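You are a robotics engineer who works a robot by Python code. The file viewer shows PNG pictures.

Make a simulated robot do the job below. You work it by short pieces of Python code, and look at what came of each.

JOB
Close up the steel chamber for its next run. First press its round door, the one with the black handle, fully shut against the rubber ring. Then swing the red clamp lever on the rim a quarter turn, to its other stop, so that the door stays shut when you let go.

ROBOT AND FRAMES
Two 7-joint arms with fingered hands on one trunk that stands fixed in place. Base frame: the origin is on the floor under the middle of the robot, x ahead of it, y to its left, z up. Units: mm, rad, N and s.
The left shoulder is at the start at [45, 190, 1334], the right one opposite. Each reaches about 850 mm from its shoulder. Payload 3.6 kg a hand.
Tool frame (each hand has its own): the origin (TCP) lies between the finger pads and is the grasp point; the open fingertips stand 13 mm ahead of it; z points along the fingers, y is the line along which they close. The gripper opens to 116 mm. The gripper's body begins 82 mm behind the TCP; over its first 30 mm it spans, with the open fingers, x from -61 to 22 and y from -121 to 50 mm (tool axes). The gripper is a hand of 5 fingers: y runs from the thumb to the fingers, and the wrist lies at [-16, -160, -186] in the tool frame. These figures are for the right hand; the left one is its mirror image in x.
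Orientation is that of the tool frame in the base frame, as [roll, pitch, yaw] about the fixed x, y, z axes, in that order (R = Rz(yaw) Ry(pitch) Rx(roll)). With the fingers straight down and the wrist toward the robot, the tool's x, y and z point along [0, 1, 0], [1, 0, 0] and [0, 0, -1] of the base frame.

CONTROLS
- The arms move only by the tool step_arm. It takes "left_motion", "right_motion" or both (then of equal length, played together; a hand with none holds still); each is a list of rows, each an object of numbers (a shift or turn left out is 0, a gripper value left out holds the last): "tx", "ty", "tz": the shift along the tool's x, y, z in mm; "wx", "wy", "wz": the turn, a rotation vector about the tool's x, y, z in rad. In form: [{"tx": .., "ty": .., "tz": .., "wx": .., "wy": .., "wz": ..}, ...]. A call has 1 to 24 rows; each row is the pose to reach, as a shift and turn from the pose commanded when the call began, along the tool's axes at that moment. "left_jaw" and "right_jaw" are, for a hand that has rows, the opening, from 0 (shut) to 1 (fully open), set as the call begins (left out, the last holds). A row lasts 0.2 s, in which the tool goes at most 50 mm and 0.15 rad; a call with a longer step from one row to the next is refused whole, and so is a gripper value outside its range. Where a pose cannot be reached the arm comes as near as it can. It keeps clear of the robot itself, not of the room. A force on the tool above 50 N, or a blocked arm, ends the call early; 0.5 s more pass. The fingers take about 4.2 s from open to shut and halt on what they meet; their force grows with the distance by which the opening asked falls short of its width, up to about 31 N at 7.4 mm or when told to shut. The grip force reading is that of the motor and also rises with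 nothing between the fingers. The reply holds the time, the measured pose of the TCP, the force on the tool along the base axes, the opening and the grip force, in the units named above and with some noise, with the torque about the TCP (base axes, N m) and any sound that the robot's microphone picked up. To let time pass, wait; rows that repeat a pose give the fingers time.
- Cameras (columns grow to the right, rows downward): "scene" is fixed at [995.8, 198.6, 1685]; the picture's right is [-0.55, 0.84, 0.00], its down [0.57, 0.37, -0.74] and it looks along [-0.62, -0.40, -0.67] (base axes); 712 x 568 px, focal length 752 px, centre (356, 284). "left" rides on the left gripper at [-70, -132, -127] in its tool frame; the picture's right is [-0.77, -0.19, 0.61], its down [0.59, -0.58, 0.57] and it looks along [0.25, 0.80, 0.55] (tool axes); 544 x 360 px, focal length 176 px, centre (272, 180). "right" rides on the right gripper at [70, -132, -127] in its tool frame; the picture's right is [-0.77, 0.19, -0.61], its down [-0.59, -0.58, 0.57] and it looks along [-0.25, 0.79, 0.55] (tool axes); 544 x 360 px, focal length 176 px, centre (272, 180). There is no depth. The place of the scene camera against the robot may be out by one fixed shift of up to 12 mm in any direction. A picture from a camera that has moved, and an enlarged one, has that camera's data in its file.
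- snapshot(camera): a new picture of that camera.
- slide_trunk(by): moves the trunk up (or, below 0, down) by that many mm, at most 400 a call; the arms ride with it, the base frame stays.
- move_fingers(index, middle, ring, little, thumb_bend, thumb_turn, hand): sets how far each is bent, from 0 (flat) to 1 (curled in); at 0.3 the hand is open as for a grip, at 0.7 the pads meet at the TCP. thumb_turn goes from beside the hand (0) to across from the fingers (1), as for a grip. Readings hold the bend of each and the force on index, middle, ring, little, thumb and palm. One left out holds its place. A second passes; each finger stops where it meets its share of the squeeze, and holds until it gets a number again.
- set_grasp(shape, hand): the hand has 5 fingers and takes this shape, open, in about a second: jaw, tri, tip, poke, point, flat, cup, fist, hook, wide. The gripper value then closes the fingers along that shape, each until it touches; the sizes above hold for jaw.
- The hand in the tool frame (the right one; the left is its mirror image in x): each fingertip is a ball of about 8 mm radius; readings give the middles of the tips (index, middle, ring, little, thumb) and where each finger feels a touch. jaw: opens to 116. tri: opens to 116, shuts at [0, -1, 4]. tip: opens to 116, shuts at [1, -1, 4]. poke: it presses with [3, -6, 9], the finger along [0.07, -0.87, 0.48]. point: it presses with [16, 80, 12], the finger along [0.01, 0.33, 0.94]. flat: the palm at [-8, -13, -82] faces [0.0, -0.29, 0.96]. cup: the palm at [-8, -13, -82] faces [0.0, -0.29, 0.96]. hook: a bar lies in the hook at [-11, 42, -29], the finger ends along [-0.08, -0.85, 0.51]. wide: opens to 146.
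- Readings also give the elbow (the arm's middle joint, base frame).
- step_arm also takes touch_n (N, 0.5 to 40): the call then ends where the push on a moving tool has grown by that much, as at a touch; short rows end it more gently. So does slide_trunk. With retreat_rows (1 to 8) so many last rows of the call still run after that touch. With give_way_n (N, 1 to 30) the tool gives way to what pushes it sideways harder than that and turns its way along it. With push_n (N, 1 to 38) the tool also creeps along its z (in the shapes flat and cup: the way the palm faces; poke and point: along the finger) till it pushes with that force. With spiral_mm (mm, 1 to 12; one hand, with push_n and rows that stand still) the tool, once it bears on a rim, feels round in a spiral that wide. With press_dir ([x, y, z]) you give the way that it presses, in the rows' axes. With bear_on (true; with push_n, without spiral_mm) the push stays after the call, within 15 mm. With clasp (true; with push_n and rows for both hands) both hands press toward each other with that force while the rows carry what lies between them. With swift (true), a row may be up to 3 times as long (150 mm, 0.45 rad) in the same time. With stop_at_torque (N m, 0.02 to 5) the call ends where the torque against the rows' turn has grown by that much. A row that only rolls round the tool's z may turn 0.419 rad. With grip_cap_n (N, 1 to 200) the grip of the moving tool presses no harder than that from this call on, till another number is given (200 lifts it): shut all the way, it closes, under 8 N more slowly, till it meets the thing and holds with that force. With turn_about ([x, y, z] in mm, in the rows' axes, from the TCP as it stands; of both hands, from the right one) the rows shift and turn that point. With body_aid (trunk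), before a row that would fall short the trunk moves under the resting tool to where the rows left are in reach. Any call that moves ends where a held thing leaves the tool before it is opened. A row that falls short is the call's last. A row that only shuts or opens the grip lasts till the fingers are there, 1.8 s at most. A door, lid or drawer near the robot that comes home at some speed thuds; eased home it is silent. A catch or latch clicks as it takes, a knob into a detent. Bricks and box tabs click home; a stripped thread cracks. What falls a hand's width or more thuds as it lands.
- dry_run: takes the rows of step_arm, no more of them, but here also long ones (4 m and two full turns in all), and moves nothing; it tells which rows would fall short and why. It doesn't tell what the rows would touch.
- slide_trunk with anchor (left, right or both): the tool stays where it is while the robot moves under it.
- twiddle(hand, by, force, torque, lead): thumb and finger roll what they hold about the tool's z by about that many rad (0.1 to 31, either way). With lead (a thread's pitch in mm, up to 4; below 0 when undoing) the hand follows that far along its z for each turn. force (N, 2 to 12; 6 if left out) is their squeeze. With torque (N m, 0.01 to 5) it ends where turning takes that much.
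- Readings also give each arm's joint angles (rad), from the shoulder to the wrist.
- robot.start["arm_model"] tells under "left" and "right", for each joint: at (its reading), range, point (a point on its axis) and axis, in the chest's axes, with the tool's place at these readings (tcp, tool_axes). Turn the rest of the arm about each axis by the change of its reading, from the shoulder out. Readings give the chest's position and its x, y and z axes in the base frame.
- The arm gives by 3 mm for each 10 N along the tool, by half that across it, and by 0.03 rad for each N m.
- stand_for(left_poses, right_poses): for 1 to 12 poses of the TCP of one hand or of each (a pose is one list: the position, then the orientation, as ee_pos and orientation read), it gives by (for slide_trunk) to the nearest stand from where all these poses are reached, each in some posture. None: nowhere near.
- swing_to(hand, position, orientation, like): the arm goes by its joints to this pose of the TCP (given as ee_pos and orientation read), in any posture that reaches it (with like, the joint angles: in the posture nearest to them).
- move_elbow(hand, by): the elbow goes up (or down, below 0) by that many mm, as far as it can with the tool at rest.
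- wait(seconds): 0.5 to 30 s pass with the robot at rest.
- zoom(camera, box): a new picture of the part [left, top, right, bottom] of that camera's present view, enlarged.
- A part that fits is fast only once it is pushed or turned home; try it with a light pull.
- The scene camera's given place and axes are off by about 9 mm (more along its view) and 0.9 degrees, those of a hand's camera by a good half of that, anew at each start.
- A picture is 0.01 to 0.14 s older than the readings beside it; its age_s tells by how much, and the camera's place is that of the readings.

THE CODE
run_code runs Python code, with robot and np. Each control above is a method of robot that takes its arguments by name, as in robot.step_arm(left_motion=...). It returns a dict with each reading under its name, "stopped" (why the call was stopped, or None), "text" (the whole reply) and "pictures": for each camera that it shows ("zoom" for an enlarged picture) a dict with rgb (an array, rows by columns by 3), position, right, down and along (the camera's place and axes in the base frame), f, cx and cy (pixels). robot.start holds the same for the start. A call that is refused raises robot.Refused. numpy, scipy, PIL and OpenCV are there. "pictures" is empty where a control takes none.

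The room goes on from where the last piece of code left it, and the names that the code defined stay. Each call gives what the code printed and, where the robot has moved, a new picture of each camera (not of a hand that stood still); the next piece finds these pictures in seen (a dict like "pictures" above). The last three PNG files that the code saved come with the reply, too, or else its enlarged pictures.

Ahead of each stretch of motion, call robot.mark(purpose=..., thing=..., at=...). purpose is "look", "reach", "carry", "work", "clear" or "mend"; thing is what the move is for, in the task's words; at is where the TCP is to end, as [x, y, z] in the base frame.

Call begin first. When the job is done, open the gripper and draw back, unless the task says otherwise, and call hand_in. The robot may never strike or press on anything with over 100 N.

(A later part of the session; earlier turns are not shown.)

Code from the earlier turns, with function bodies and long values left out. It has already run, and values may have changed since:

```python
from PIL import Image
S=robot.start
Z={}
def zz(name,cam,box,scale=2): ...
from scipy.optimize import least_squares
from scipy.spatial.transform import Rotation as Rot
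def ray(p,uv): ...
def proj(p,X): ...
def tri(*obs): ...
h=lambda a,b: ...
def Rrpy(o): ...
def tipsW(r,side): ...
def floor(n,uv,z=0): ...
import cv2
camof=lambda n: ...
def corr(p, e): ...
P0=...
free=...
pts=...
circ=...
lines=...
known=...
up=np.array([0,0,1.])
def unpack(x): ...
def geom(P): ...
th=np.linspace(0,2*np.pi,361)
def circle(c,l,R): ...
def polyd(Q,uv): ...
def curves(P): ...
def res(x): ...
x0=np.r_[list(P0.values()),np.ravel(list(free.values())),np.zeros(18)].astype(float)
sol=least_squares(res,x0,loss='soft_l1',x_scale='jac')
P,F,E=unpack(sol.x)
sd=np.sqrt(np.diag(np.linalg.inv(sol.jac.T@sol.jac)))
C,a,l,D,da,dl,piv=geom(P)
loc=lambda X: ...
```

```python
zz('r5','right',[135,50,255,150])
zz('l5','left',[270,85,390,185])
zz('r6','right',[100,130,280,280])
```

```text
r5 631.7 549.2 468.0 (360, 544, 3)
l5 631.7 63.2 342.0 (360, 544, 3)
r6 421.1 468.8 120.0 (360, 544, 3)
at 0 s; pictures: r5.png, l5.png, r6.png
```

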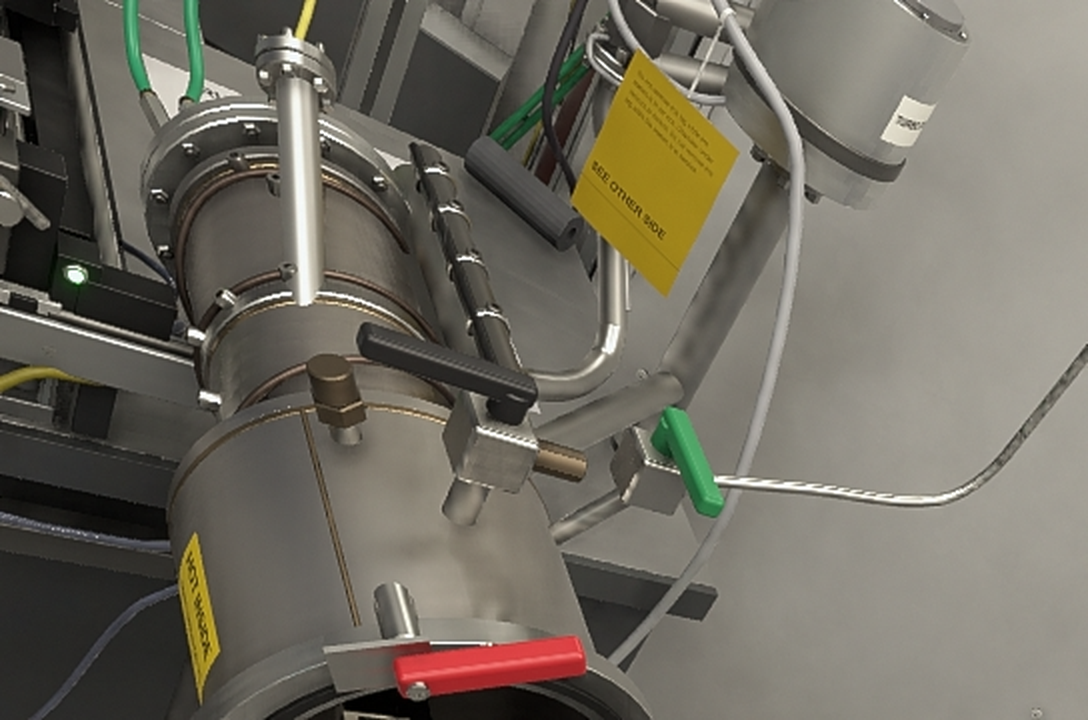

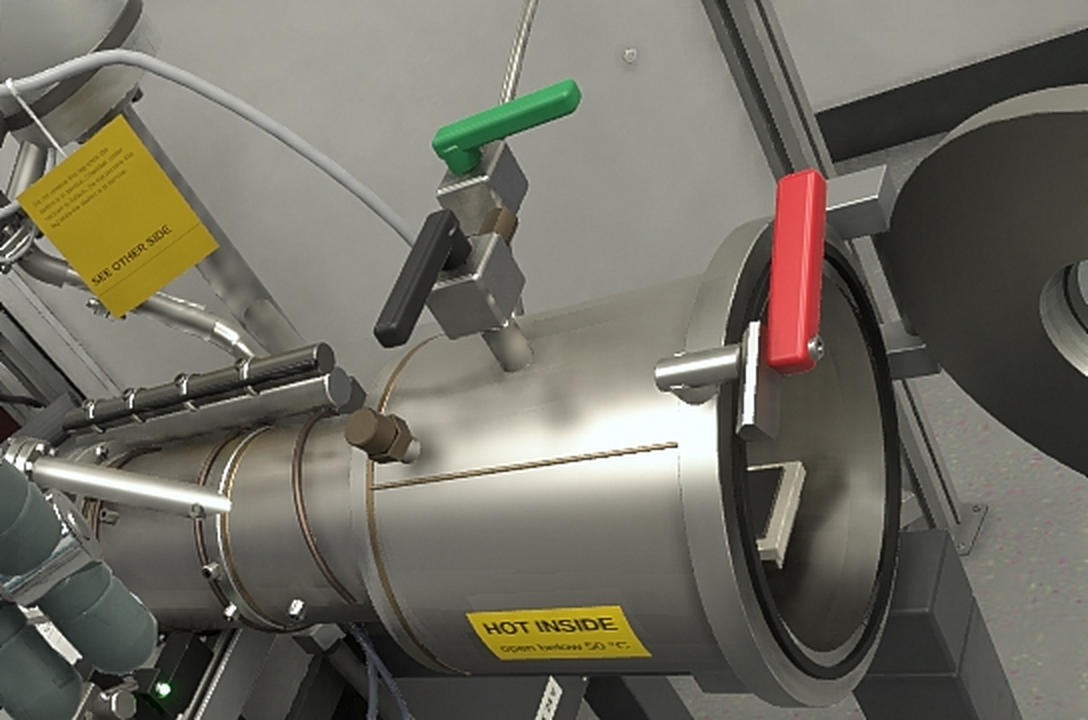

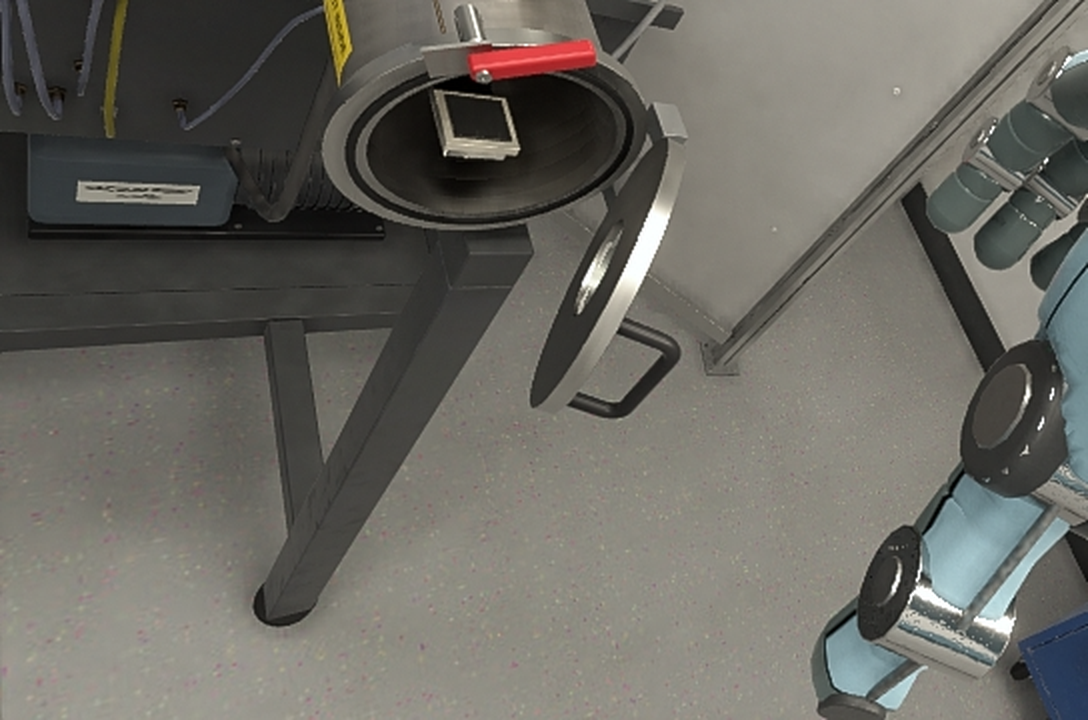

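```python
def cam(n): return corr(Z[n],E[camof(n)])
def tri2(*obs):
    A=np.zeros((3,3));b=np.zeros(3);rs=[]
    for n,uv in obs:
        o,d=ray(cam(n),np.array(uv)/2);M=np.eye(3)-np.outer(d,d);A+=M;b+=M@o;rs.append((o,M))
    X=np.linalg.solve(A,b)
    return X,loc(X),[round(float(np.linalg.norm(M@(X-o))),1) for o,M in rs]
print('black tip',tri2(('r5',(362,338)),('l5',(388,335))))
print('black hub',tri2(('r5',(525,385)),('l5',(440,218))))
print('green tip',tri2(('r5',(712,505)),('l5',(575,92))))
print('leg corner',tri2(('r3',(205,308)),('l2',(533,592))))
print('leg corner2',tri2(('r3',(354,305)),('l2',(553,498))))
print('lever end top-front',tri2(('r2',(748,172)),('l4',(512,105)),('s2',(130,183))))
print('lever end top-rear',tri2(('r2',(744,151)),('l4',(458,120)),('s2',(148,300))))
def onplane(n,uv,nn):
    o,d=ray(cam(n),np.array(uv)/2); t=((C-a*nn-o)@a)/(d@a); return loc(o+t*d)
for uv in [(757,207),(750,175),(452,250),(447,212)]:
    q=onplane('r2',uv,34.5)-loc(piv); an=P['phi']-np.pi/2
    print(q, 'along',-q[1]*np.cos(an)+q[2]*np.sin(an),'across',q[1]*np.sin(an)+q[2]*np.cos(an))
print('tray front',tri2(('r2',(380,422)),('l2',(352,531))),tri2(('r2',(567,422)),('l2',(381,417))))
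AM=S['arm_model']
def fk(side,q,chest,axes):
    m=AM[side]; R=np.eye(3);t=np.zeros(3);pts=[]
    for i in range(7):
        p=np.array(m['point'][i]);ax=np.array(m['axis'][i]);ax/=np.linalg.norm(ax)
        pts.append(R@p+t)
        Ri=Rot.from_rotvec(ax*(q[i]-m['at'][i])).as_matrix()
        t=t+R@(p-Ri@p);R=R@Ri
    A=np.array(axes).T
    return np.array(chest)+A@(R@np.array(m['tcp'])+t),A@R@np.array(m['tool_axes']).T,np.array(chest)+np.array(pts)@A.T
for s in('left','right'): print(fk(s,S[s+'_joint angles'],S['chest position'],S['chest axes']))
```

```text
black tip (array([ 788.807,   78.072, 1170.473]), array([-91.292,  57.987, 153.326]), [0.5, 0.5])
black hub (array([ 829.472,   35.436, 1173.521]), array([-90.245,  -0.922, 156.374]), [0.2, 0.2])
green tip (array([ 875.115,  -40.029, 1156.635]), array([-69.659, -86.681, 139.488]), [0.6, 0.6])
leg corner (array([763.472, -42.401, 905.078]), array([  11.413,   -9.888, -112.069]), [0.2, 0.2])
leg corner2 (array([797.753, -75.031, 903.722]), array([   9.968,  -57.194, -113.425]), [0.9, 0.9])
lever end top-front (array([ 743.437,  -52.906, 1148.041]), array([ 33.047,  -3.276, 130.893]), [1.1, 1.0, 0.5])
lever end top-rear (array([ 750.365,  -47.001, 1147.219]), array([ 23.969,  -3.946, 130.072]), [0.4, 0.1, 0.3])
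[ 34.5   -54.469  21.916] along 58.633966887556085 across -3.0378016315180965
[ 34.5   -49.065  31.37 ] along 57.70999614533663 across 7.812408856079024
[34.5    3.012 -6.187] along -5.3351715976329395 across -4.34521223721557
[34.5    7.235  5.147] along -4.3977167391902485 across 7.713311727562894
tray front (array([764.464,   3.156, 985.075]), array([-21.316,  21.816, -32.072]), [0.4, 0.4]) (array([794.279, -30.859, 994.424]), array([-18.612, -23.335, -22.723]), [0.2, 0.2])
(array([ 489.954,  175.032, 1291.182]), array([[-0.001,  1.   , -0.   ],
       [ 1.   ,  0.001, -0.001],
       [-0.001, -0.   , -1.   ]]), array([[  27.197,  124.   , 1323.43 ],
       [  44.521,  189.197, 1332.121],
       [ 110.252,  250.645, 1306.201],
       [ 281.704,  382.941, 1266.012],
       [ 315.644,  327.486, 1337.491],
       [ 329.923,  191.207, 1477.421],
       [ 370.761,  191.298, 1440.641]]))
(array([ 468.175, -217.115, 1349.225]), array([[-0.001,  1.   ,  0.   ],
       [ 1.   ,  0.001, -0.001],
       [-0.001,  0.   , -1.   ]]), array([[  27.197, -125.2  , 1323.405],
       [  46.081, -189.603, 1334.831],
       [  90.624, -271.706, 1340.11 ],
       [ 212.745, -452.317, 1371.85 ],
       [ 258.128, -392.386, 1432.641],
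       [ 308.004, -233.345, 1535.515],
       [ 348.915, -233.331, 1498.702]]))
at 0 s; pictures: none, as the robot has not moved
```

```python
n=-a
W=lambda nn,ll,zz_:C+n*nn+l*ll+up*zz_
Rz=lambda t:Rot.from_rotvec([0,0,t]).as_matrix()
th0=P['dpsi']-P['psi']
HN,HL,N0=12.0,-102.8,2.0
H=W(HN,HL,0)
def doorpt(t,nn,ll,zz_):  # point given for the shut door, at opening t
    return H+Rz(t)@(W(nn,ll,zz_)-H)
print(doorpt(th0,N0,0,0),D)
NF=N0+P['td']
def Rright(chi,pitch=0,roll=0):
    g=np.radians(19.3)
    R0=np.array([[0,0,1],[np.sin(g),-np.cos(g),0],[np.cos(g),np.sin(g),0]]).T  # finger along +x, thumb side up
    return Rz(np.radians(chi))@Rot.from_rotvec([0,np.radians(pitch),0]).as_matrix()@Rot.from_rotvec([np.radians(roll),0,0]).as_matrix()@R0
tipR=np.array([16,77,4.5])
def poseR(t,chi,off=0,pitch=0,roll=0,lz=(30,-76)):
    R=Rright(chi,pitch,roll); return doorpt(t,NF+8+off,*lz)-R@tipR,R
dirv=lambda deg:-l*np.cos(np.radians(deg))+up*np.sin(np.radians(deg))
def poseL(lev,hand,back=0,r=46,nn=28.7):
    z=-dirv(hand);y=a;R=np.array([np.cross(y,z),y,z]).T
    return piv+n*nn+dirv(lev)*r-R@np.array([-1,-1,3.+back]),R
p6=lambda pr:list(map(float,np.r_[pr[0],Rot.from_matrix(pr[1]).as_euler('xyz')]))
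Ls=[p6(poseL(25,130,50)),p6(poseL(25,130)),p6(poseL(70,155)),p6(poseL(115,180))]
print('L',robot.stand_for(left_poses=Ls)['text'])
for pitch in (0,10,20):
  for chi in (70,85):
    Rs=[p6(poseR(th0,chi,25,pitch)),p6(poseR(th0/2,(chi+45)/2,0,pitch)),p6(poseR(0,45,0,pitch))]
    print(pitch,chi,robot.stand_for(right_poses=Rs,left_poses=Ls)['text'])
def ik(side,pr,q0,chest,axes,w=0.3):
    rg=np.array(AM[side]['range'])
    def f(q):
        p,R,_=fk(side,q,chest,axes); return np.r_[p-pr[0],200*Rot.from_matrix(R.T@pr[1]).as_rotvec(),w*(q-q0)]
    s=least_squares(f,np.clip(q0,rg[:,0]+1e-3,rg[:,1]-1e-3),bounds=(rg[:,0],rg[:,1]))
    return s.x,np.linalg.norm(s.fun[:6])
for dz in(0,-120):
    ch=np.array(S['chest position'])+[0,0,dz]
    q=np.array(S['left_joint angles'])
    for pr in [poseL(25,130,50),poseL(25,130),poseL(70,155),poseL(115,180)]:
        q,e=ik('left',pr,q,ch,S['chest axes']);pp=fk('left',q,ch,S['chest axes'])[2];print('L',dz,q,round(e,1),pp[3],pp[5])
    q=np.array(S['right_joint angles'])
    for pr in [poseR(th0,80,25,5),poseR(th0/2,62,0,5),poseR(0,45,0,5)]:
        q,e=ik('right',pr,q,ch,S['chest axes']);pp=fk('right',q,ch,S['chest axes'])[2];print('R',dz,q,round(e,1),pp[3],pp[5])
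```

```text
[ 726.453 -125.673 1017.147] [ 726.279 -125.494 1017.147]
solution.py:74: UserWarning: Gimbal lock detected. Setting third angle to zero since it is not possible to uniquely determine all angles.
L by: -100.0
0 70 by: -200.0
0 85 by: -300.0
10 70 by: -200.0
10 85 by: -300.0
20 70 by: -200.0
20 85 by: -300.0
L 0 [ 1.154  0.199 -0.641  1.278 -0.041 -1.494  1.889] 0.0 [ 334.611  172.351 1213.873] [ 510.027  -36.841 1310.046]
L 0 [ 1.187  0.111 -0.675  1.041 -0.081 -1.34   1.955] 0.0 [ 332.779  142.439 1217.099] [ 532.616  -59.701 1271.739]
L 0 [ 0.909  0.21  -0.64   1.413 -0.329 -1.174  2.27 ] 0.0 [ 297.157  196.973 1147.029] [ 483.472   -9.987 1225.991]
L 0 [ 0.673  0.228 -0.637  1.487 -0.772 -0.896  2.809] 0.0 [ 245.758  219.946 1092.984] [ 451.407   22.457 1142.845]
R 0 [ 0.755  0.476 -0.469  0.189  2.632 -1.129 -0.656] 28.0 [ 267.451 -292.715 1136.653] [ 475.648 -387.034  958.966]
R 0 [ 0.399  0.332 -0.362  0.94   2.629 -0.47  -0.713] 0.0 [ 174.845 -274.447 1056.469] [ 433.487 -237.879  931.643]
R 0 [ 0.414 -0.138  0.041  0.894  2.554 -0.255 -1.176] 0.0 [ 168.96  -140.488 1046.308] [430.281 -91.736 931.641]
L -120 [ 1.384  0.237 -0.565  1.242  0.096 -1.628  1.789] 0.0 [ 355.728  163.176 1168.751] [ 510.03   -36.84  1310.052]
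L -120 [ 1.391  0.16  -0.605  1.062  0.057 -1.492  1.84 ] 0.0 [ 352.042  139.053 1163.721] [ 532.621  -59.701 1271.746]
L -120 [ 1.109  0.249 -0.552  1.489 -0.151 -1.366  2.124] 0.0 [ 331.755  193.198 1086.438] [ 483.475   -9.987 1226.002]
L -120 [ 0.83   0.255 -0.537  1.666 -0.497 -1.081  2.515] 0.0 [ 283.93   219.005 1012.102] [ 451.407   22.454 1142.867]
R -120 [ 0.638  0.442  0.248  0.724  1.799 -1.208 -0.152] 0.0 [ 240.263 -309.086  996.931] [ 505.453 -405.126  931.649]
R -120 [ 0.313  0.037  0.208  1.46   1.255 -0.739  0.297] 0.0 [ 146.675 -203.531  912.25 ] [ 433.476 -237.862  931.64 ]
R -120 [ 0.366 -0.398  0.301  1.431  0.759 -0.422  0.322] 0.0 [141.472 -72.121 935.944] [430.274 -91.707 931.64 ]
at 0 s; pictures: scene
```

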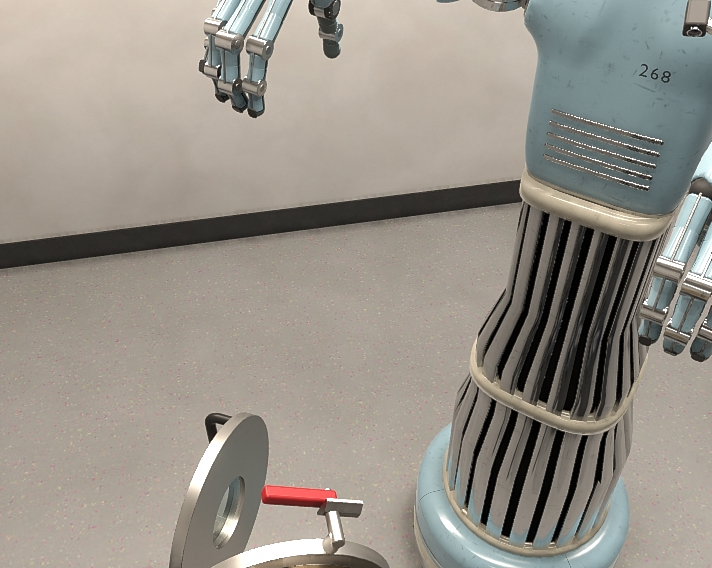

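```python
import warnings; warnings.filterwarnings('ignore')
pre=poseR(th0,75,25,12,20)
robot.mark(purpose='reach',thing='round door',at=[float(v) for v in pre[0]])
r=robot.set_grasp(shape='point',hand='right')
r=robot.set_grasp(shape='tip',hand='left')
r=robot.slide_trunk(by=-180)
print(r['text'])
```

```text
time_s: 5.3
left_ee_pos: [489.4, 175.8, 1114.3]
left_orientation: [-3.14, 0.0, 1.573]
left_ft_force: [-0.1, 0.1, -0.8]
left_moment: [-0.04, -0.03, 0.0]
left_opening: 116.0
left_gripper_force: 0.0
left_shape: tip
left_bend: [0.3, 0.93, 0.95, 0.96, 0.3, 0.98]
left_finger forces: [0.0, 0.0, 0.0, 0.0, 0.0, 0.0]
left_fingertips: [[0.0, 65.9, 4.1], [8.9, -21.3, -42.0], [24.9, -26.1, -50.9], [36.1, -29.1, -59.2], [0.6, -67.2, 4.2]]
left_joint angles: [1.108, 1.009, -0.171, 2.323, 1.026, -2.009, 1.004]
left_elbow: [301.9, 404.4, 1105.1]
right_ee_pos: [468.4, -216.9, 1170.7]
right_orientation: [3.141, -0.001, 1.571]
right_ft_force: [0.1, -0.6, -0.7]
right_moment: [0.02, -0.02, 0.0]
right_opening: 108.1
right_gripper_force: 0.0
right_shape: point
right_bend: [0.23, 1.0, 1.0, 1.0, 1.0, 0.88]
right_finger forces: [0.0, 0.0, 0.0, 0.0, 0.1, 0.1]
right_fingertips: [[15.8, 78.4, 4.1], [-9.9, -26.9, -53.6], [-25.0, -31.8, -60.0], [-38.7, -32.5, -67.2], [18.2, 29.2, -36.7]]
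right_joint angles: [1.223, 1.407, -0.215, 2.255, 1.368, -1.772, 1.018]
right_elbow: [229.2, -460.8, 1194.7]
trunk travel left (down, up): [-338.0, 425.0]
chest position: [38.0, 0.1, 1145.0]
chest axes: [[0.9921, 0.0, -0.1254], [0.0, 1.0, 0.0], [0.1254, 0.0, 0.9921]]
at 5 s; pictures: scene, right, left
```

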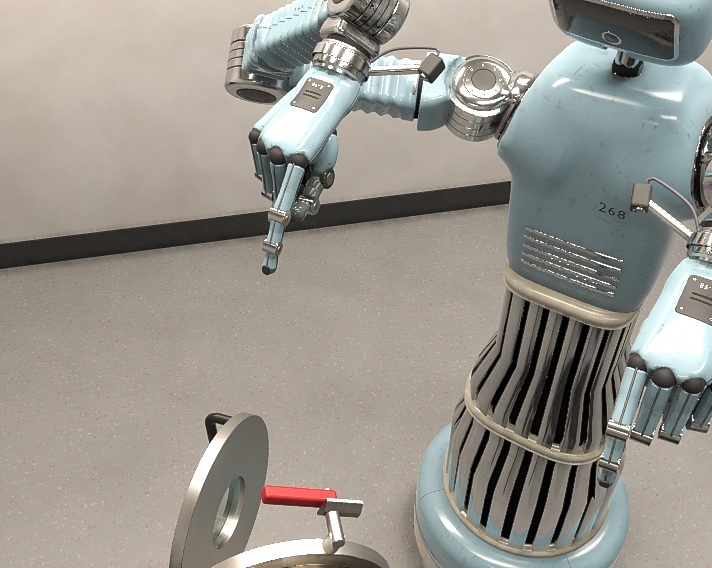

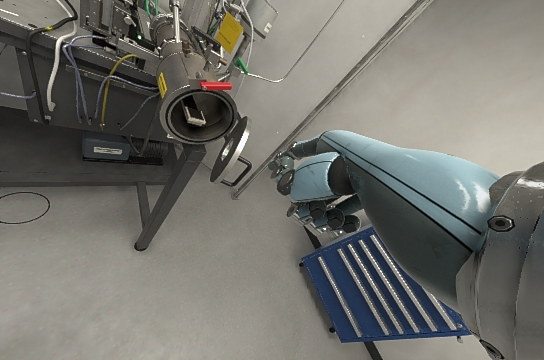

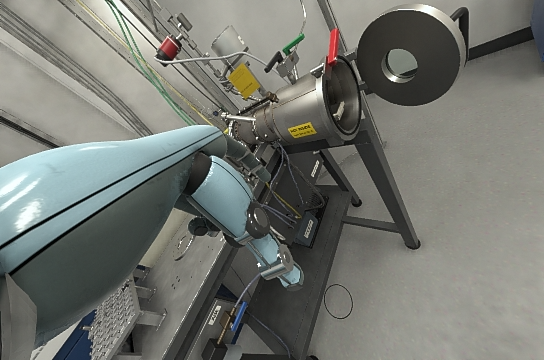

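```python
cur=r
def leverbox(lev,Pp=None):
    u=dirv(lev);v=dirv(lev+90);out=[]
    for nn in(22.5,35):
        out.append(np.array([piv+n*nn+u*x+v*y for x,y in[(-6,-7),(59,-7),(59,7),(-6,7),(-6,-7)]]))
    return out
def overlay(name,extra=(),base=True,scale=2):
    p=cam(name);im=cv2.resize(np.ascontiguousarray(p['rgb']),None,fx=scale,fy=scale,interpolation=cv2.INTER_CUBIC)
    cs=(list(curves(P).values()) if base else [])+list(extra)
    for c in cs:
        q=(proj(p,c)*scale)
        if len(q)==1: cv2.circle(im,tuple(int(v) for v in q[0]),4,(0,255,255),1,cv2.LINE_AA)
        else: cv2.polylines(im,[q.astype(np.int32)],False,(0,255,0),1,cv2.LINE_AA)
    Image.fromarray(im).save(name+'.png')
zz('r7','right',[130,70,290,195]);overlay('r7',leverbox(25))
zz('l7','left',[290,0,490,145]);overlay('l7',leverbox(25))
zz('s7','scene',[190,110,400,285],scale=1);overlay('s7',[t[None] for t in tipsW(cur,'right')],False)
```

```text
r7 505.3 450.6 316.8 (360, 544, 3)
l7 435.6 -21.0 446.9 (360, 544, 3)
s7 2439.6 554.0 564.8 (568, 712, 3)
at 5 s; pictures: r7.png, l7.png, s7.png
```

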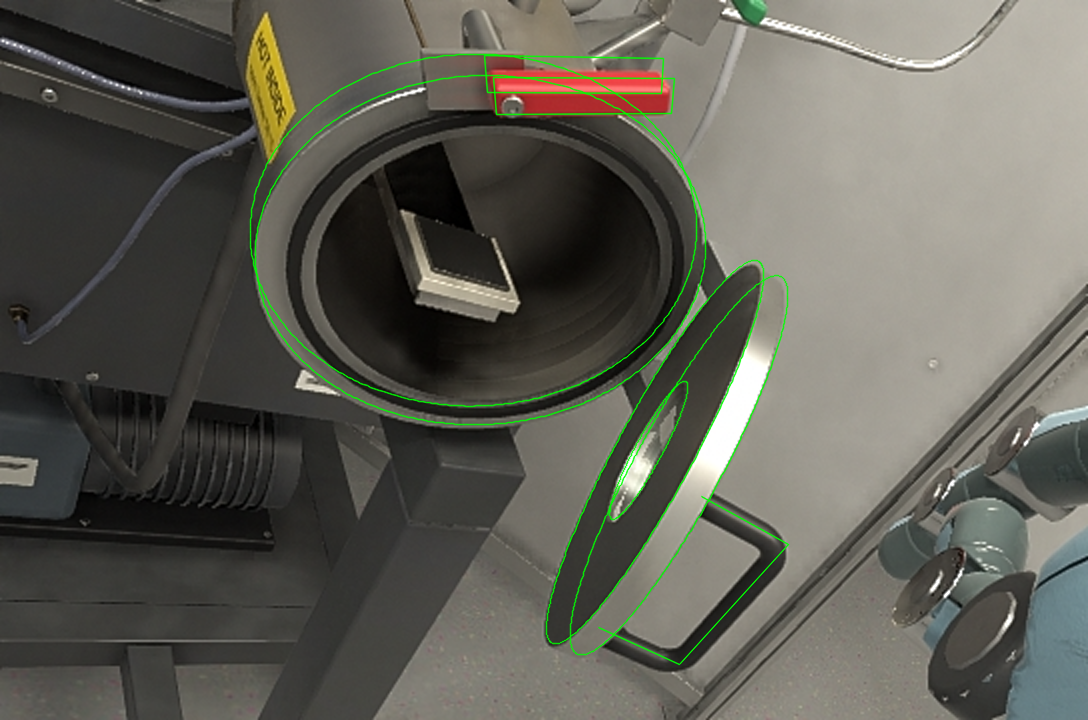

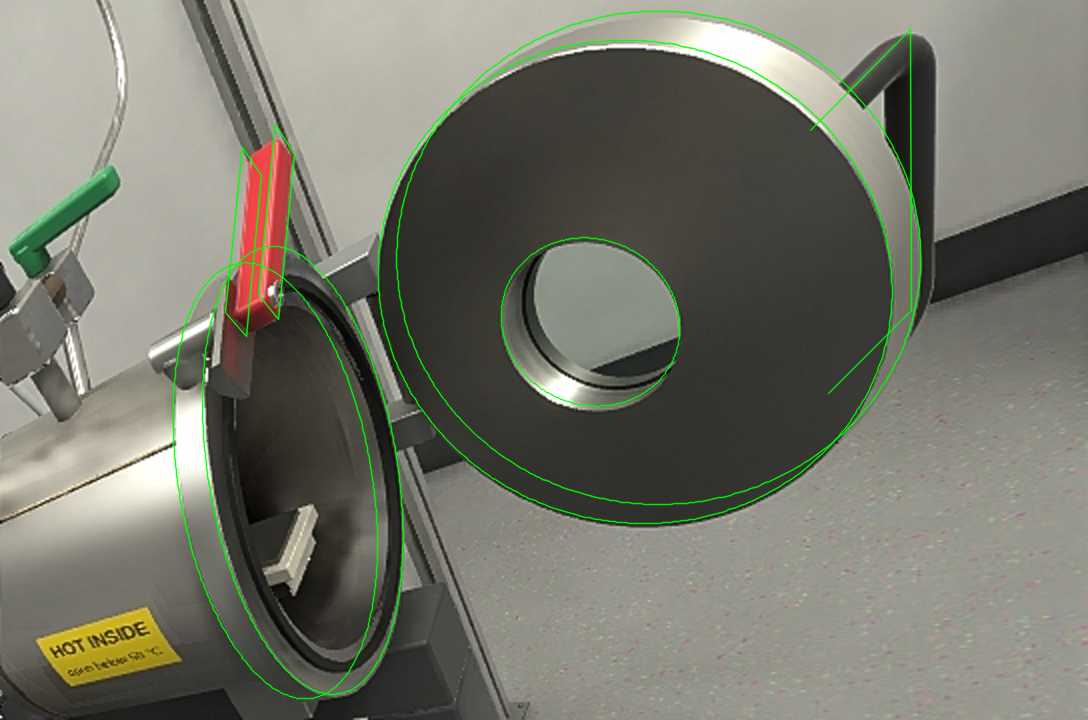

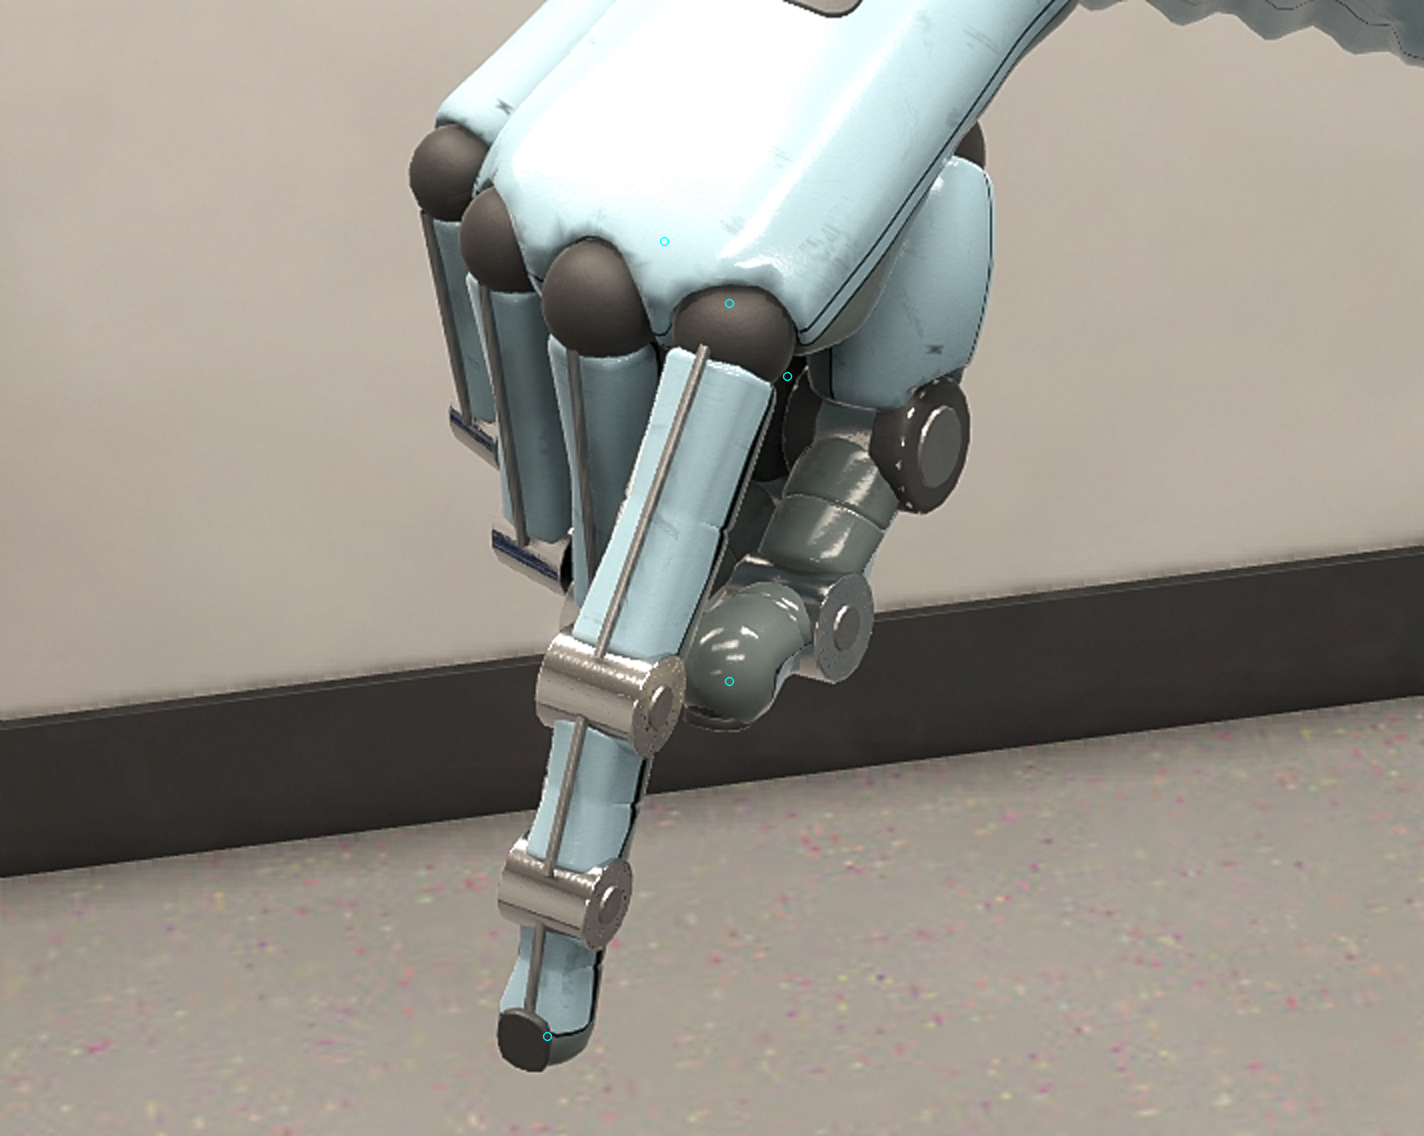

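```python
def pose(r,side): return np.array(r[side+'_ee_pos'],float),Rrpy(r[side+'_orientation'])
def intool(nm,uv,side,x,r):
    p,R=pose(r,side);o,d=ray(cam(nm),np.array(uv)/2);o=R.T@(o-p);d=R.T@d;return o+d*(x-o[0])/d[0]
for nm,uv,x in[('mcp',(735,330),15),('pip',(660,706),25),('dip',(608,905),24),('mcp2',(597,298),-8),('thumbIP',(843,628),26),('thumbMP',(936,445),24)]:
    print(nm,intool('s7',uv,'right',x,cur))
P['Cz']-=1.2
C,a,l,D,da,dl,piv=geom(P);H=W(HN,HL,0)
print('leg',tri2(('r3',(205,308)),('r7',(443,467))),tri2(('r3',(354,305)),('r7',(523,471))))
```

```text
mcp [ 15.     18.296 -96.077]
pip [ 25.     55.293 -51.264]
dip [ 24.     70.503 -21.415]
mcp2 [ -8.     23.099 -96.373]
thumbIP [ 26.      8.547 -37.739]
thumbMP [ 24.    -21.719 -55.364]
leg (array([774.848, -40.574, 890.492]), array([   2.038,  -16.586, -125.455]), [0.9, 0.9]) (array([804.359, -73.237, 896.819]), array([   4.009,  -60.561, -119.128]), [0.8, 0.8])
at 5 s; pictures: none, as the robot has not moved
```

```python
tipR=np.array([15.8,78.3,4.1]); G=np.radians(26); pdir=np.array([0,np.sin(G),np.cos(G)])
def Rright(chi,pitch=0,roll=0):
    R0=np.array([[0,0,1],[np.sin(G),-np.cos(G),0],[np.cos(G),np.sin(G),0]]).T
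    return Rz(np.radians(chi))@Rot.from_rotvec([0,np.radians(pitch),0]).as_matrix()@Rot.from_rotvec([np.radians(roll),0,0]).as_matrix()@R0
LZ=(33,-74)
def poseR(t,chi,off=0,pitch=0,roll=-10):
    R=Rright(chi,pitch,roll); return doorpt(t,NF+8+off,*LZ)-R@tipR,R
def seg(p,q,r,k=8): return [np.r_[np.array(p)+(np.array(q,float)-p)*s,r] for s in np.linspace(0,1,k)]
handR=np.array(seg(tipR,[15,70,-21],9)+seg([15,70,-21],[15,55,-51],12)+seg([15,55,-51],[15,18,-96],13)+seg([18,29,-37],[18,-22,-55],12)+seg([-9,15,-38],[-42,5,-55],13)+seg([-8,23,-96],[-48,10,-96],14)+seg([-15,0,-100],[-16,-160,-186],42)+[[70,-132,-127,25]])
def doorpts(t):
    o=seg(doorpt(t,NF,71,45),doorpt(t,NF+40,71,45),6)+seg(doorpt(t,NF,71,-45),doorpt(t,NF+40,71,-45),6)+seg(doorpt(t,NF+40,71,45),doorpt(t,NF+40,71,-45),6,16)
    d=[np.r_[doorpt(t,N0+6,rr*np.cos(u),rr*np.sin(u)),6] for rr in(30,50,65,80,91) for u in np.linspace(0,6.28,60)]
    return np.array(o),np.array(d)
def place(hm,pr): return np.c_[pr[0]+hm[:,:3]@pr[1].T,hm[:,3]]
def clr(A,B): return (np.linalg.norm(A[:,None,:3]-B[None,:,:3],axis=2)-A[:,None,3]-B[None,:,3]).min()
def rows(p0,seq):
    out=[]
    for p,R in seq:
        t=p0[1].T@(p-p0[0]);w=Rot.from_matrix(p0[1].T@R).as_rotvec()
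        out.append(dict(zip(('tx','ty','tz','wx','wy','wz'),map(float,np.r_[t,w]))))
    return out
def slerp(R0,R1,s): return R0@Rot.from_rotvec(Rot.from_matrix(R0.T@R1).as_rotvec()*s).as_matrix()
def bez(Ps,s):
    Ps=[np.array(p,float) for p in Ps]
    while len(Ps)>1: Ps=[(1-s)*p+s*q for p,q in zip(Ps[:-1],Ps[1:])]
    return Ps[0]
def ease(N,k=3):
    v=np.minimum(1,np.minimum(np.arange(1,N+1),np.arange(N,0,-1))/k);return np.cumsum(v)/v.sum()
def steps(p0,seq):
    s=[p0]+list(seq);return max(np.linalg.norm(b[0]-a_[0]) for a_,b in zip(s[:-1],s[1:])),max(Rot.from_matrix(a_[1].T@b[1]).magnitude() for a_,b in zip(s[:-1],s[1:]))
R0=pose(cur,'right');L0=pose(cur,'left')
pre=poseR(th0,78,22)
t0=R0[0]+R0[1]@tipR;t1=pre[0]+pre[1]@tipR
seqR=[]
N=20
for s in ease(N):
    R=slerp(R0[1],pre[1],s);seqR.append((bez([t0,t0+[20,-60,-110],t1-120*(pre[1]@pdir)+[0,0,-10],t1],s)-R@tipR,R))
print(steps(R0,seqR),t1)
hd_,dd_=doorpts(th0)
print([(round(clr(place(handR,p),hd_)),round(clr(place(handR,p),dd_))) for p in seqR])
arc=[(t,poseR(t,44.7+(78-44.7)*t/th0)) for t in np.linspace(th0,0,8)]
print([round(clr(place(handR,p),doorpts(t)[0])) for t,p in arc])
print('end wrist, cam',place(handR,arc[-1][1])[-2:])
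sb=poseL(25,130,45)
seqL=[(bez([L0[0],L0[0]+[70,-50,60],sb[0]+dirv(130)*30+n*20,sb[0]],s),slerp(L0[1],sb[1],s)) for s in ease(N)]
print(steps(L0,seqL)); print(np.array([loc(p+R@[0,60,4]) for p,R in seqL[8::2]]))
print(robot.dry_run(right_motion=rows(R0,seqR+[arc[2][1],arc[4][1],arc[6][1],arc[7][1]]),left_motion=rows(L0,seqL+[poseL(25,130),poseL(55,147),poseL(85,163),poseL(115,180)]))['text'])
```

```text
(np.float64(23.371397011308837), 0.08528948541095119) [ 705.325 -174.595  941.947]
[(142, 137), (134, 130), (121, 120), (108, 112), (97, 104), (88, 98), (81, 93), (75, 90), (68, 87), (62, 86), (55, 85), (47, 83), (40, 80), (33, 76), (27, 70), (24, 61), (24, 51), (26, 37), (26, 27), (26, 21)]
[17, 17, 17, 18, 19, 21, 23, 25]
end wrist, cam [[ 443.45  -125.221  887.909   42.   ]
 [ 478.88   -68.184  972.481   25.   ]]
(np.float64(21.96813381746715), 0.05740030023807046)
[[-11.077 157.558 155.257]
 [-14.421 120.741 162.039]
 [-17.794  87.687 165.326]
 [-21.615  60.719 165.072]
 [-26.307  42.162 161.238]
 [-31.192  34.797 155.281]]
every row is in reach
left fingertips at the last pose, as now bent (base frame): [[746.0, 46.0, 1156.0], [652.0, 17.0, 1147.0], [642.0, 20.0, 1131.0], [635.0, 24.0, 1119.0], [652.0, -48.0, 1156.0]]
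right fingertips at the last pose, as now bent (base frame): [[725.0, -19.0, 941.0], [611.0, -43.0, 904.0], [607.0, -49.0, 890.0], [606.0, -56.0, 877.0], [666.0, -42.0, 939.0]]
at 5 s; pictures: scene
```

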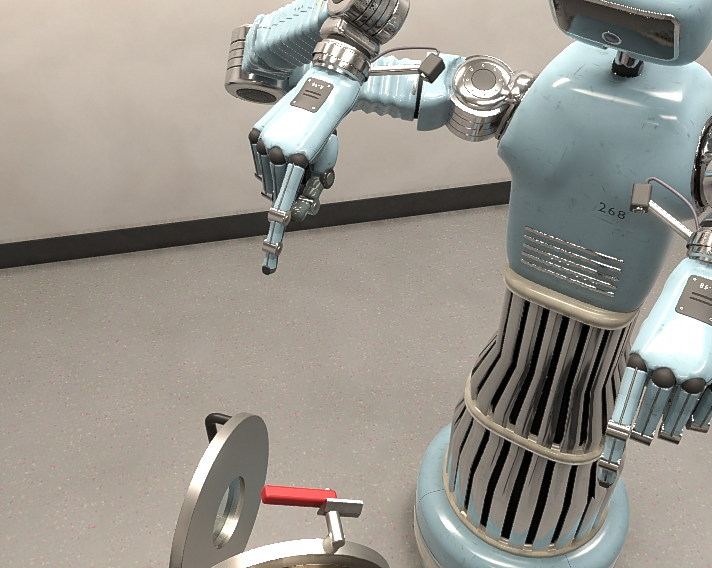

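```python
robot.mark(purpose='reach',thing='round door (right hand) and red clamp lever (left hand)',at=[float(v) for v in pre[0]])
cur=robot.step_arm(right_motion=rows(R0,seqR),left_motion=rows(L0,seqL),left_jaw=0.36)
print(cur['text']);print(pre[0],sb[0])
cmdR=pre;cmdL=sb
print(Rot.from_matrix(pose(cur,'right')[1].T@pre[1]).as_rotvec(),Rot.from_matrix(pose(cur,'left')[1].T@sb[1]).as_rotvec())
```

```text
time_s: 9.8
left_ee_pos: [720.3, -22.0, 1170.0]
left_orientation: [-3.138, 0.7, 2.348]
left_ft_force: [-0.6, -0.2, 0.8]
left_moment: [-0.01, 0.02, 0.0]
left_opening: 42.5
left_gripper_force: 0.0
left_shape: tip
left_bend: [0.56, 0.92, 0.95, 0.96, 0.55, 1.0]
left_finger forces: [0.1, 0.0, 0.1, 0.0, 0.1, 0.1]
left_fingertips: [[-0.2, 28.3, 3.6], [9.7, -19.8, -41.1], [25.8, -27.0, -51.7], [37.9, -28.7, -59.9], [-0.9, -29.4, 5.5]]
left_joint angles: [1.693, 0.464, -0.855, 1.333, 0.475, -1.691, 2.004]
left_elbow: [391.6, 194.3, 1188.1]
right_ee_pos: [634.6, -197.6, 913.2]
right_orientation: [1.996, -1.398, 2.963]
right_ft_force: [-0.2, 0.3, 0.2]
right_moment: [0.02, 0.02, 0.02]
right_opening: 108.1
right_gripper_force: 0.0
right_shape: point
right_bend: [0.23, 1.0, 1.0, 1.0, 1.0, 0.88]
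right_finger forces: [0.0, 0.0, 0.1, 0.0, 0.0, 0.1]
right_fingertips: [[14.8, 77.3, 4.6], [-9.9, -26.9, -53.6], [-25.0, -31.8, -60.0], [-38.7, -32.5, -67.2], [18.2, 29.2, -36.7]]
right_joint angles: [0.681, 0.49, 0.269, 0.829, 1.957, -1.312, -0.241]
right_elbow: [259.6, -321.7, 933.7]
left joints allow a turn about the tool's z of: [2.269, -0.524]
right joints allow a turn about the tool's z of: [1.571, -0.175]
trunk travel left (down, up): [-338.0, 425.0]
chest position: [38.0, 0.2, 1146.7]
chest axes: [[0.9922, 0.0001, -0.1247], [0.0, 1.0, 0.0003], [0.1247, -0.0002, 0.9922]]
[ 634.046 -198.303  914.479] [ 718.992  -20.566 1172.798]
[-0.002 -0.006  0.001] [-0.005  0.002 -0.002]
at 10 s; pictures: scene, right, left
```

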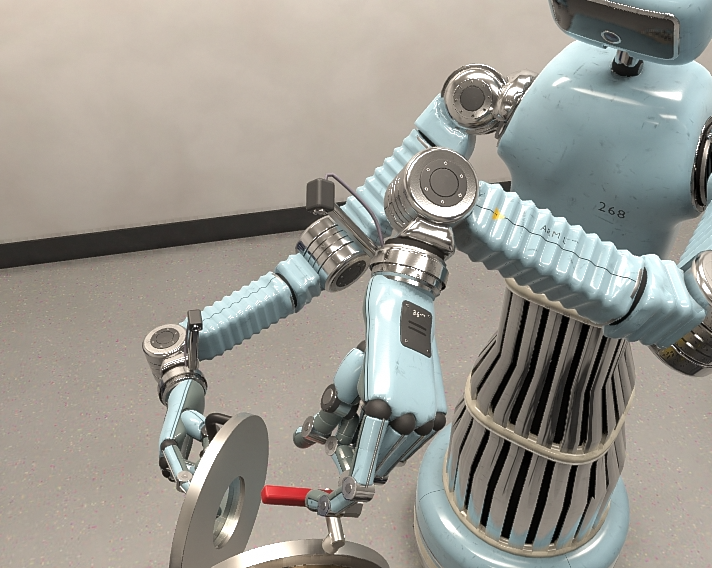

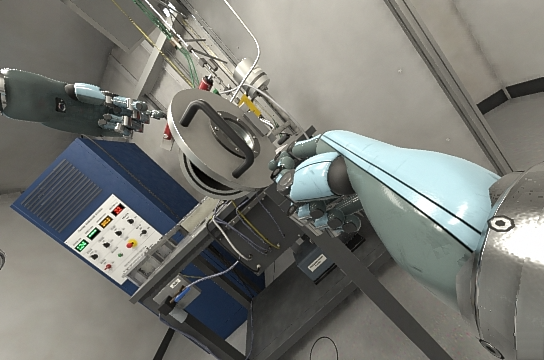

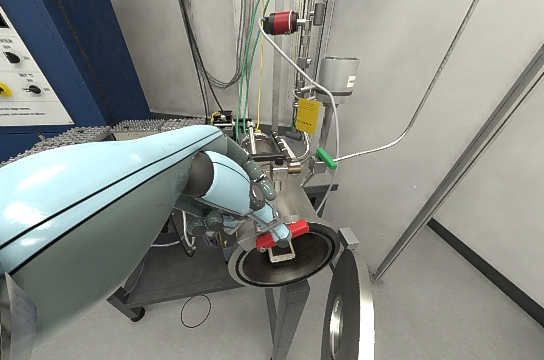

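```python
spot=np.array([doorpt(th0,NF,LZ[0]+8*np.cos(u),LZ[1]+8*np.sin(u)) for u in np.linspace(0,6.3,30)])
zz('r8','right',[140,80,330,215]);overlay('r8',[spot]+[t[None] for t in tipsW(cur,'right')[:1]]+[t[None] for t in tipsW(cur,'left')[[0,4]]])
zz('l8','left',[205,165,385,300]);overlay('l8',leverbox(25)+[t[None] for t in tipsW(cur,'left')[[0,4]]]+[np.array([H+up*50,H-up*50])])
```

```text
r8 467.9 370.7 266.7 (360, 544, 3)
l8 467.9 210.7 40.0 (360, 544, 3)
at 10 s; pictures: r8.png, l8.png
```

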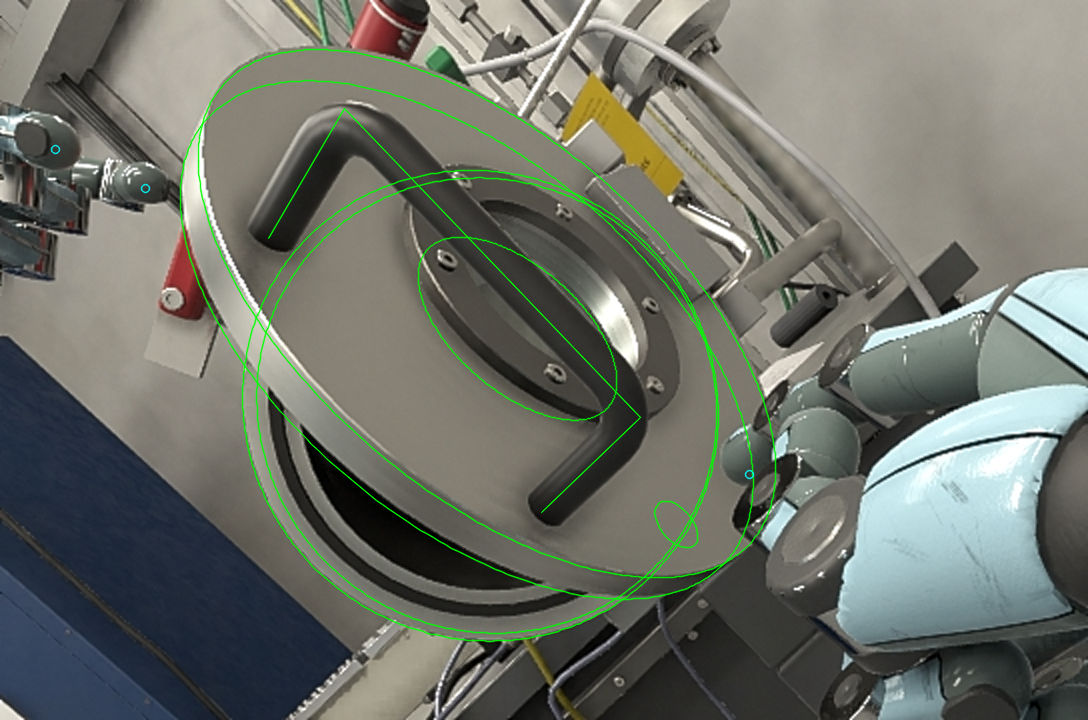

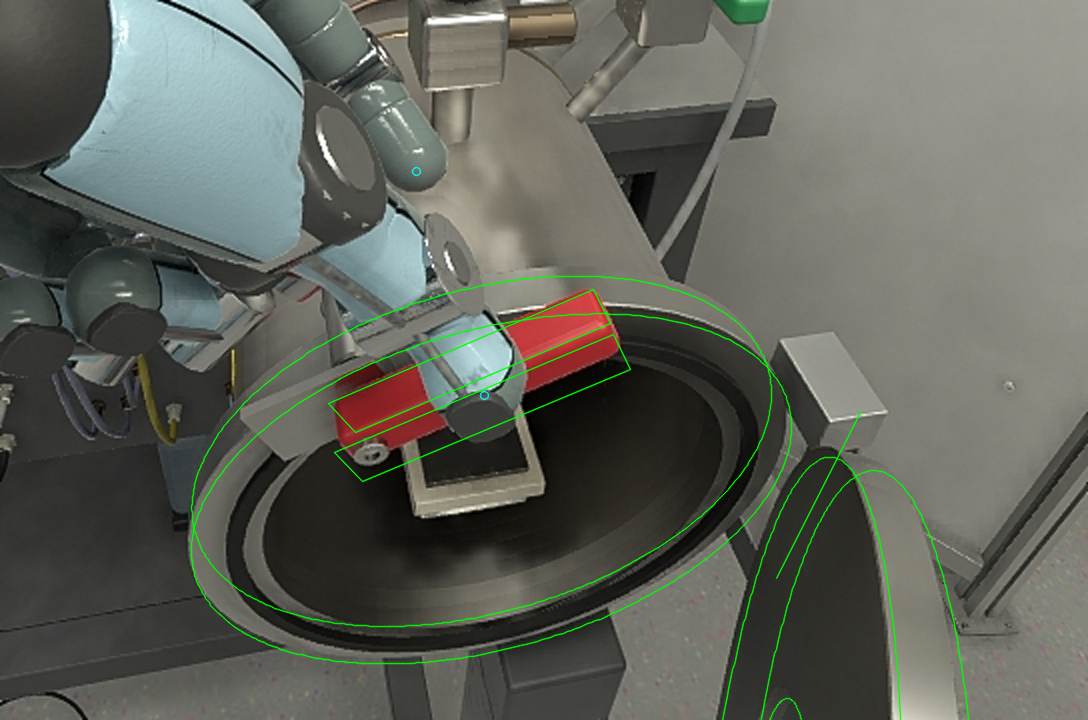

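```python
R0=pose(cur,'right')
seq=[poseR(th0,78,14),poseR(th0,78,7)]+[poseR(t,44.7+(78-44.7)*t/th0) for t in np.r_[np.linspace(th0,np.radians(6),18),np.radians([3.8,2.2,1.0,0.0])]]
print(steps(R0,seq))
robot.mark(purpose='work',thing='round door',at=[float(v) for v in seq[-1][0]])
cur=robot.step_arm(right_motion=rows(R0,seq),touch_n=12)
print(cur['text']);print(loc(tipsW(cur,'right')[0]))
```

```text
(np.float64(9.89328997338186), 0.030782737070282687)
time_s: 18.6
left_ee_pos: [720.1, -21.5, 1170.0]
left_orientation: [-3.138, 0.7, 2.348]
left_ft_force: [-0.7, -0.5, 0.7]
left_moment: [0.01, 0.03, 0.0]
left_opening: 42.5
left_gripper_force: 0.0
left_shape: tip
left_bend: [0.56, 0.92, 0.95, 0.96, 0.55, 1.0]
left_finger forces: [0.0, 0.1, 0.1, 0.1, 0.0, 0.0]
left_fingertips: [[-0.2, 28.3, 3.6], [9.7, -19.8, -41.1], [25.8, -27.0, -51.7], [37.9, -28.7, -59.9], [-0.9, -29.4, 5.5]]
left_joint angles: [1.696, 0.466, -0.855, 1.333, 0.476, -1.693, 2.002]
left_elbow: [390.8, 198.0, 1187.7]
right_ee_pos: [653.1, -1.7, 913.7]
right_orientation: [2.046, -1.394, 2.327]
right_ft_force: [0.4, -0.3, -0.7]
right_moment: [0.01, -0.04, -0.04]
right_opening: 108.1
right_gripper_force: 0.0
right_shape: point
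right_bend: [0.23, 1.0, 1.0, 1.0, 1.0, 0.88]
right_finger forces: [1.0, 0.0, 0.0, 0.1, 0.0, 0.0]
right_fingertips: [[15.6, 77.6, 4.1], [-9.9, -26.9, -53.6], [-25.0, -31.8, -60.0], [-38.7, -32.5, -67.2], [18.2, 29.2, -36.7]]
right_touch: [[12.1, 84.6, 8.8], -, -, -, -]
right_joint angles: [0.363, -0.017, -0.068, 1.599, 0.887, -0.286, 0.555]
right_elbow: [159.1, -174.4, 846.0]
right joints allow a turn about the tool's z of: [0.0, 0.0]
trunk travel left (down, up): [-338.0, 425.0]
chest position: [38.2, 0.9, 1146.5]
chest axes: [[0.9921, 0.0, -0.1254], [0.0, 1.0, 0.0], [0.1254, 0.0, 0.9921]]
heard: thud
[ 23.642  32.414 -75.084]
at 19 s; pictures: scene, right
```

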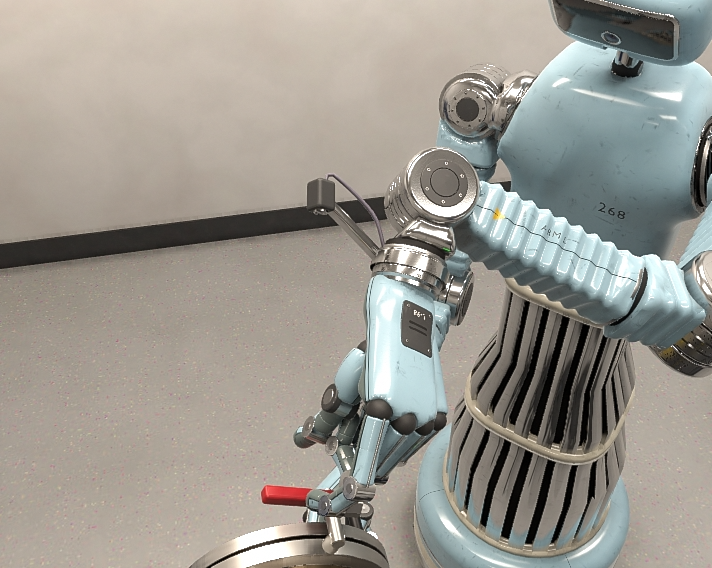

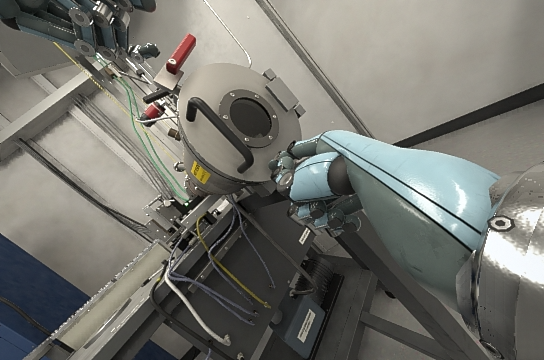

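```python
zz('s9','scene',[272,472,392,568],scale=1)
zz('r9','right',[130,20,330,200])
zz('l9','left',[205,190,385,310])
```

```text
s9 4447.2 498.0 -1112.3 (568, 712, 3)
r9 350.9 356.0 320.0 (360, 544, 3)
l9 526.4 203.0 -30.0 (360, 544, 3)
at 19 s; pictures: s9.png, r9.png, l9.png
```

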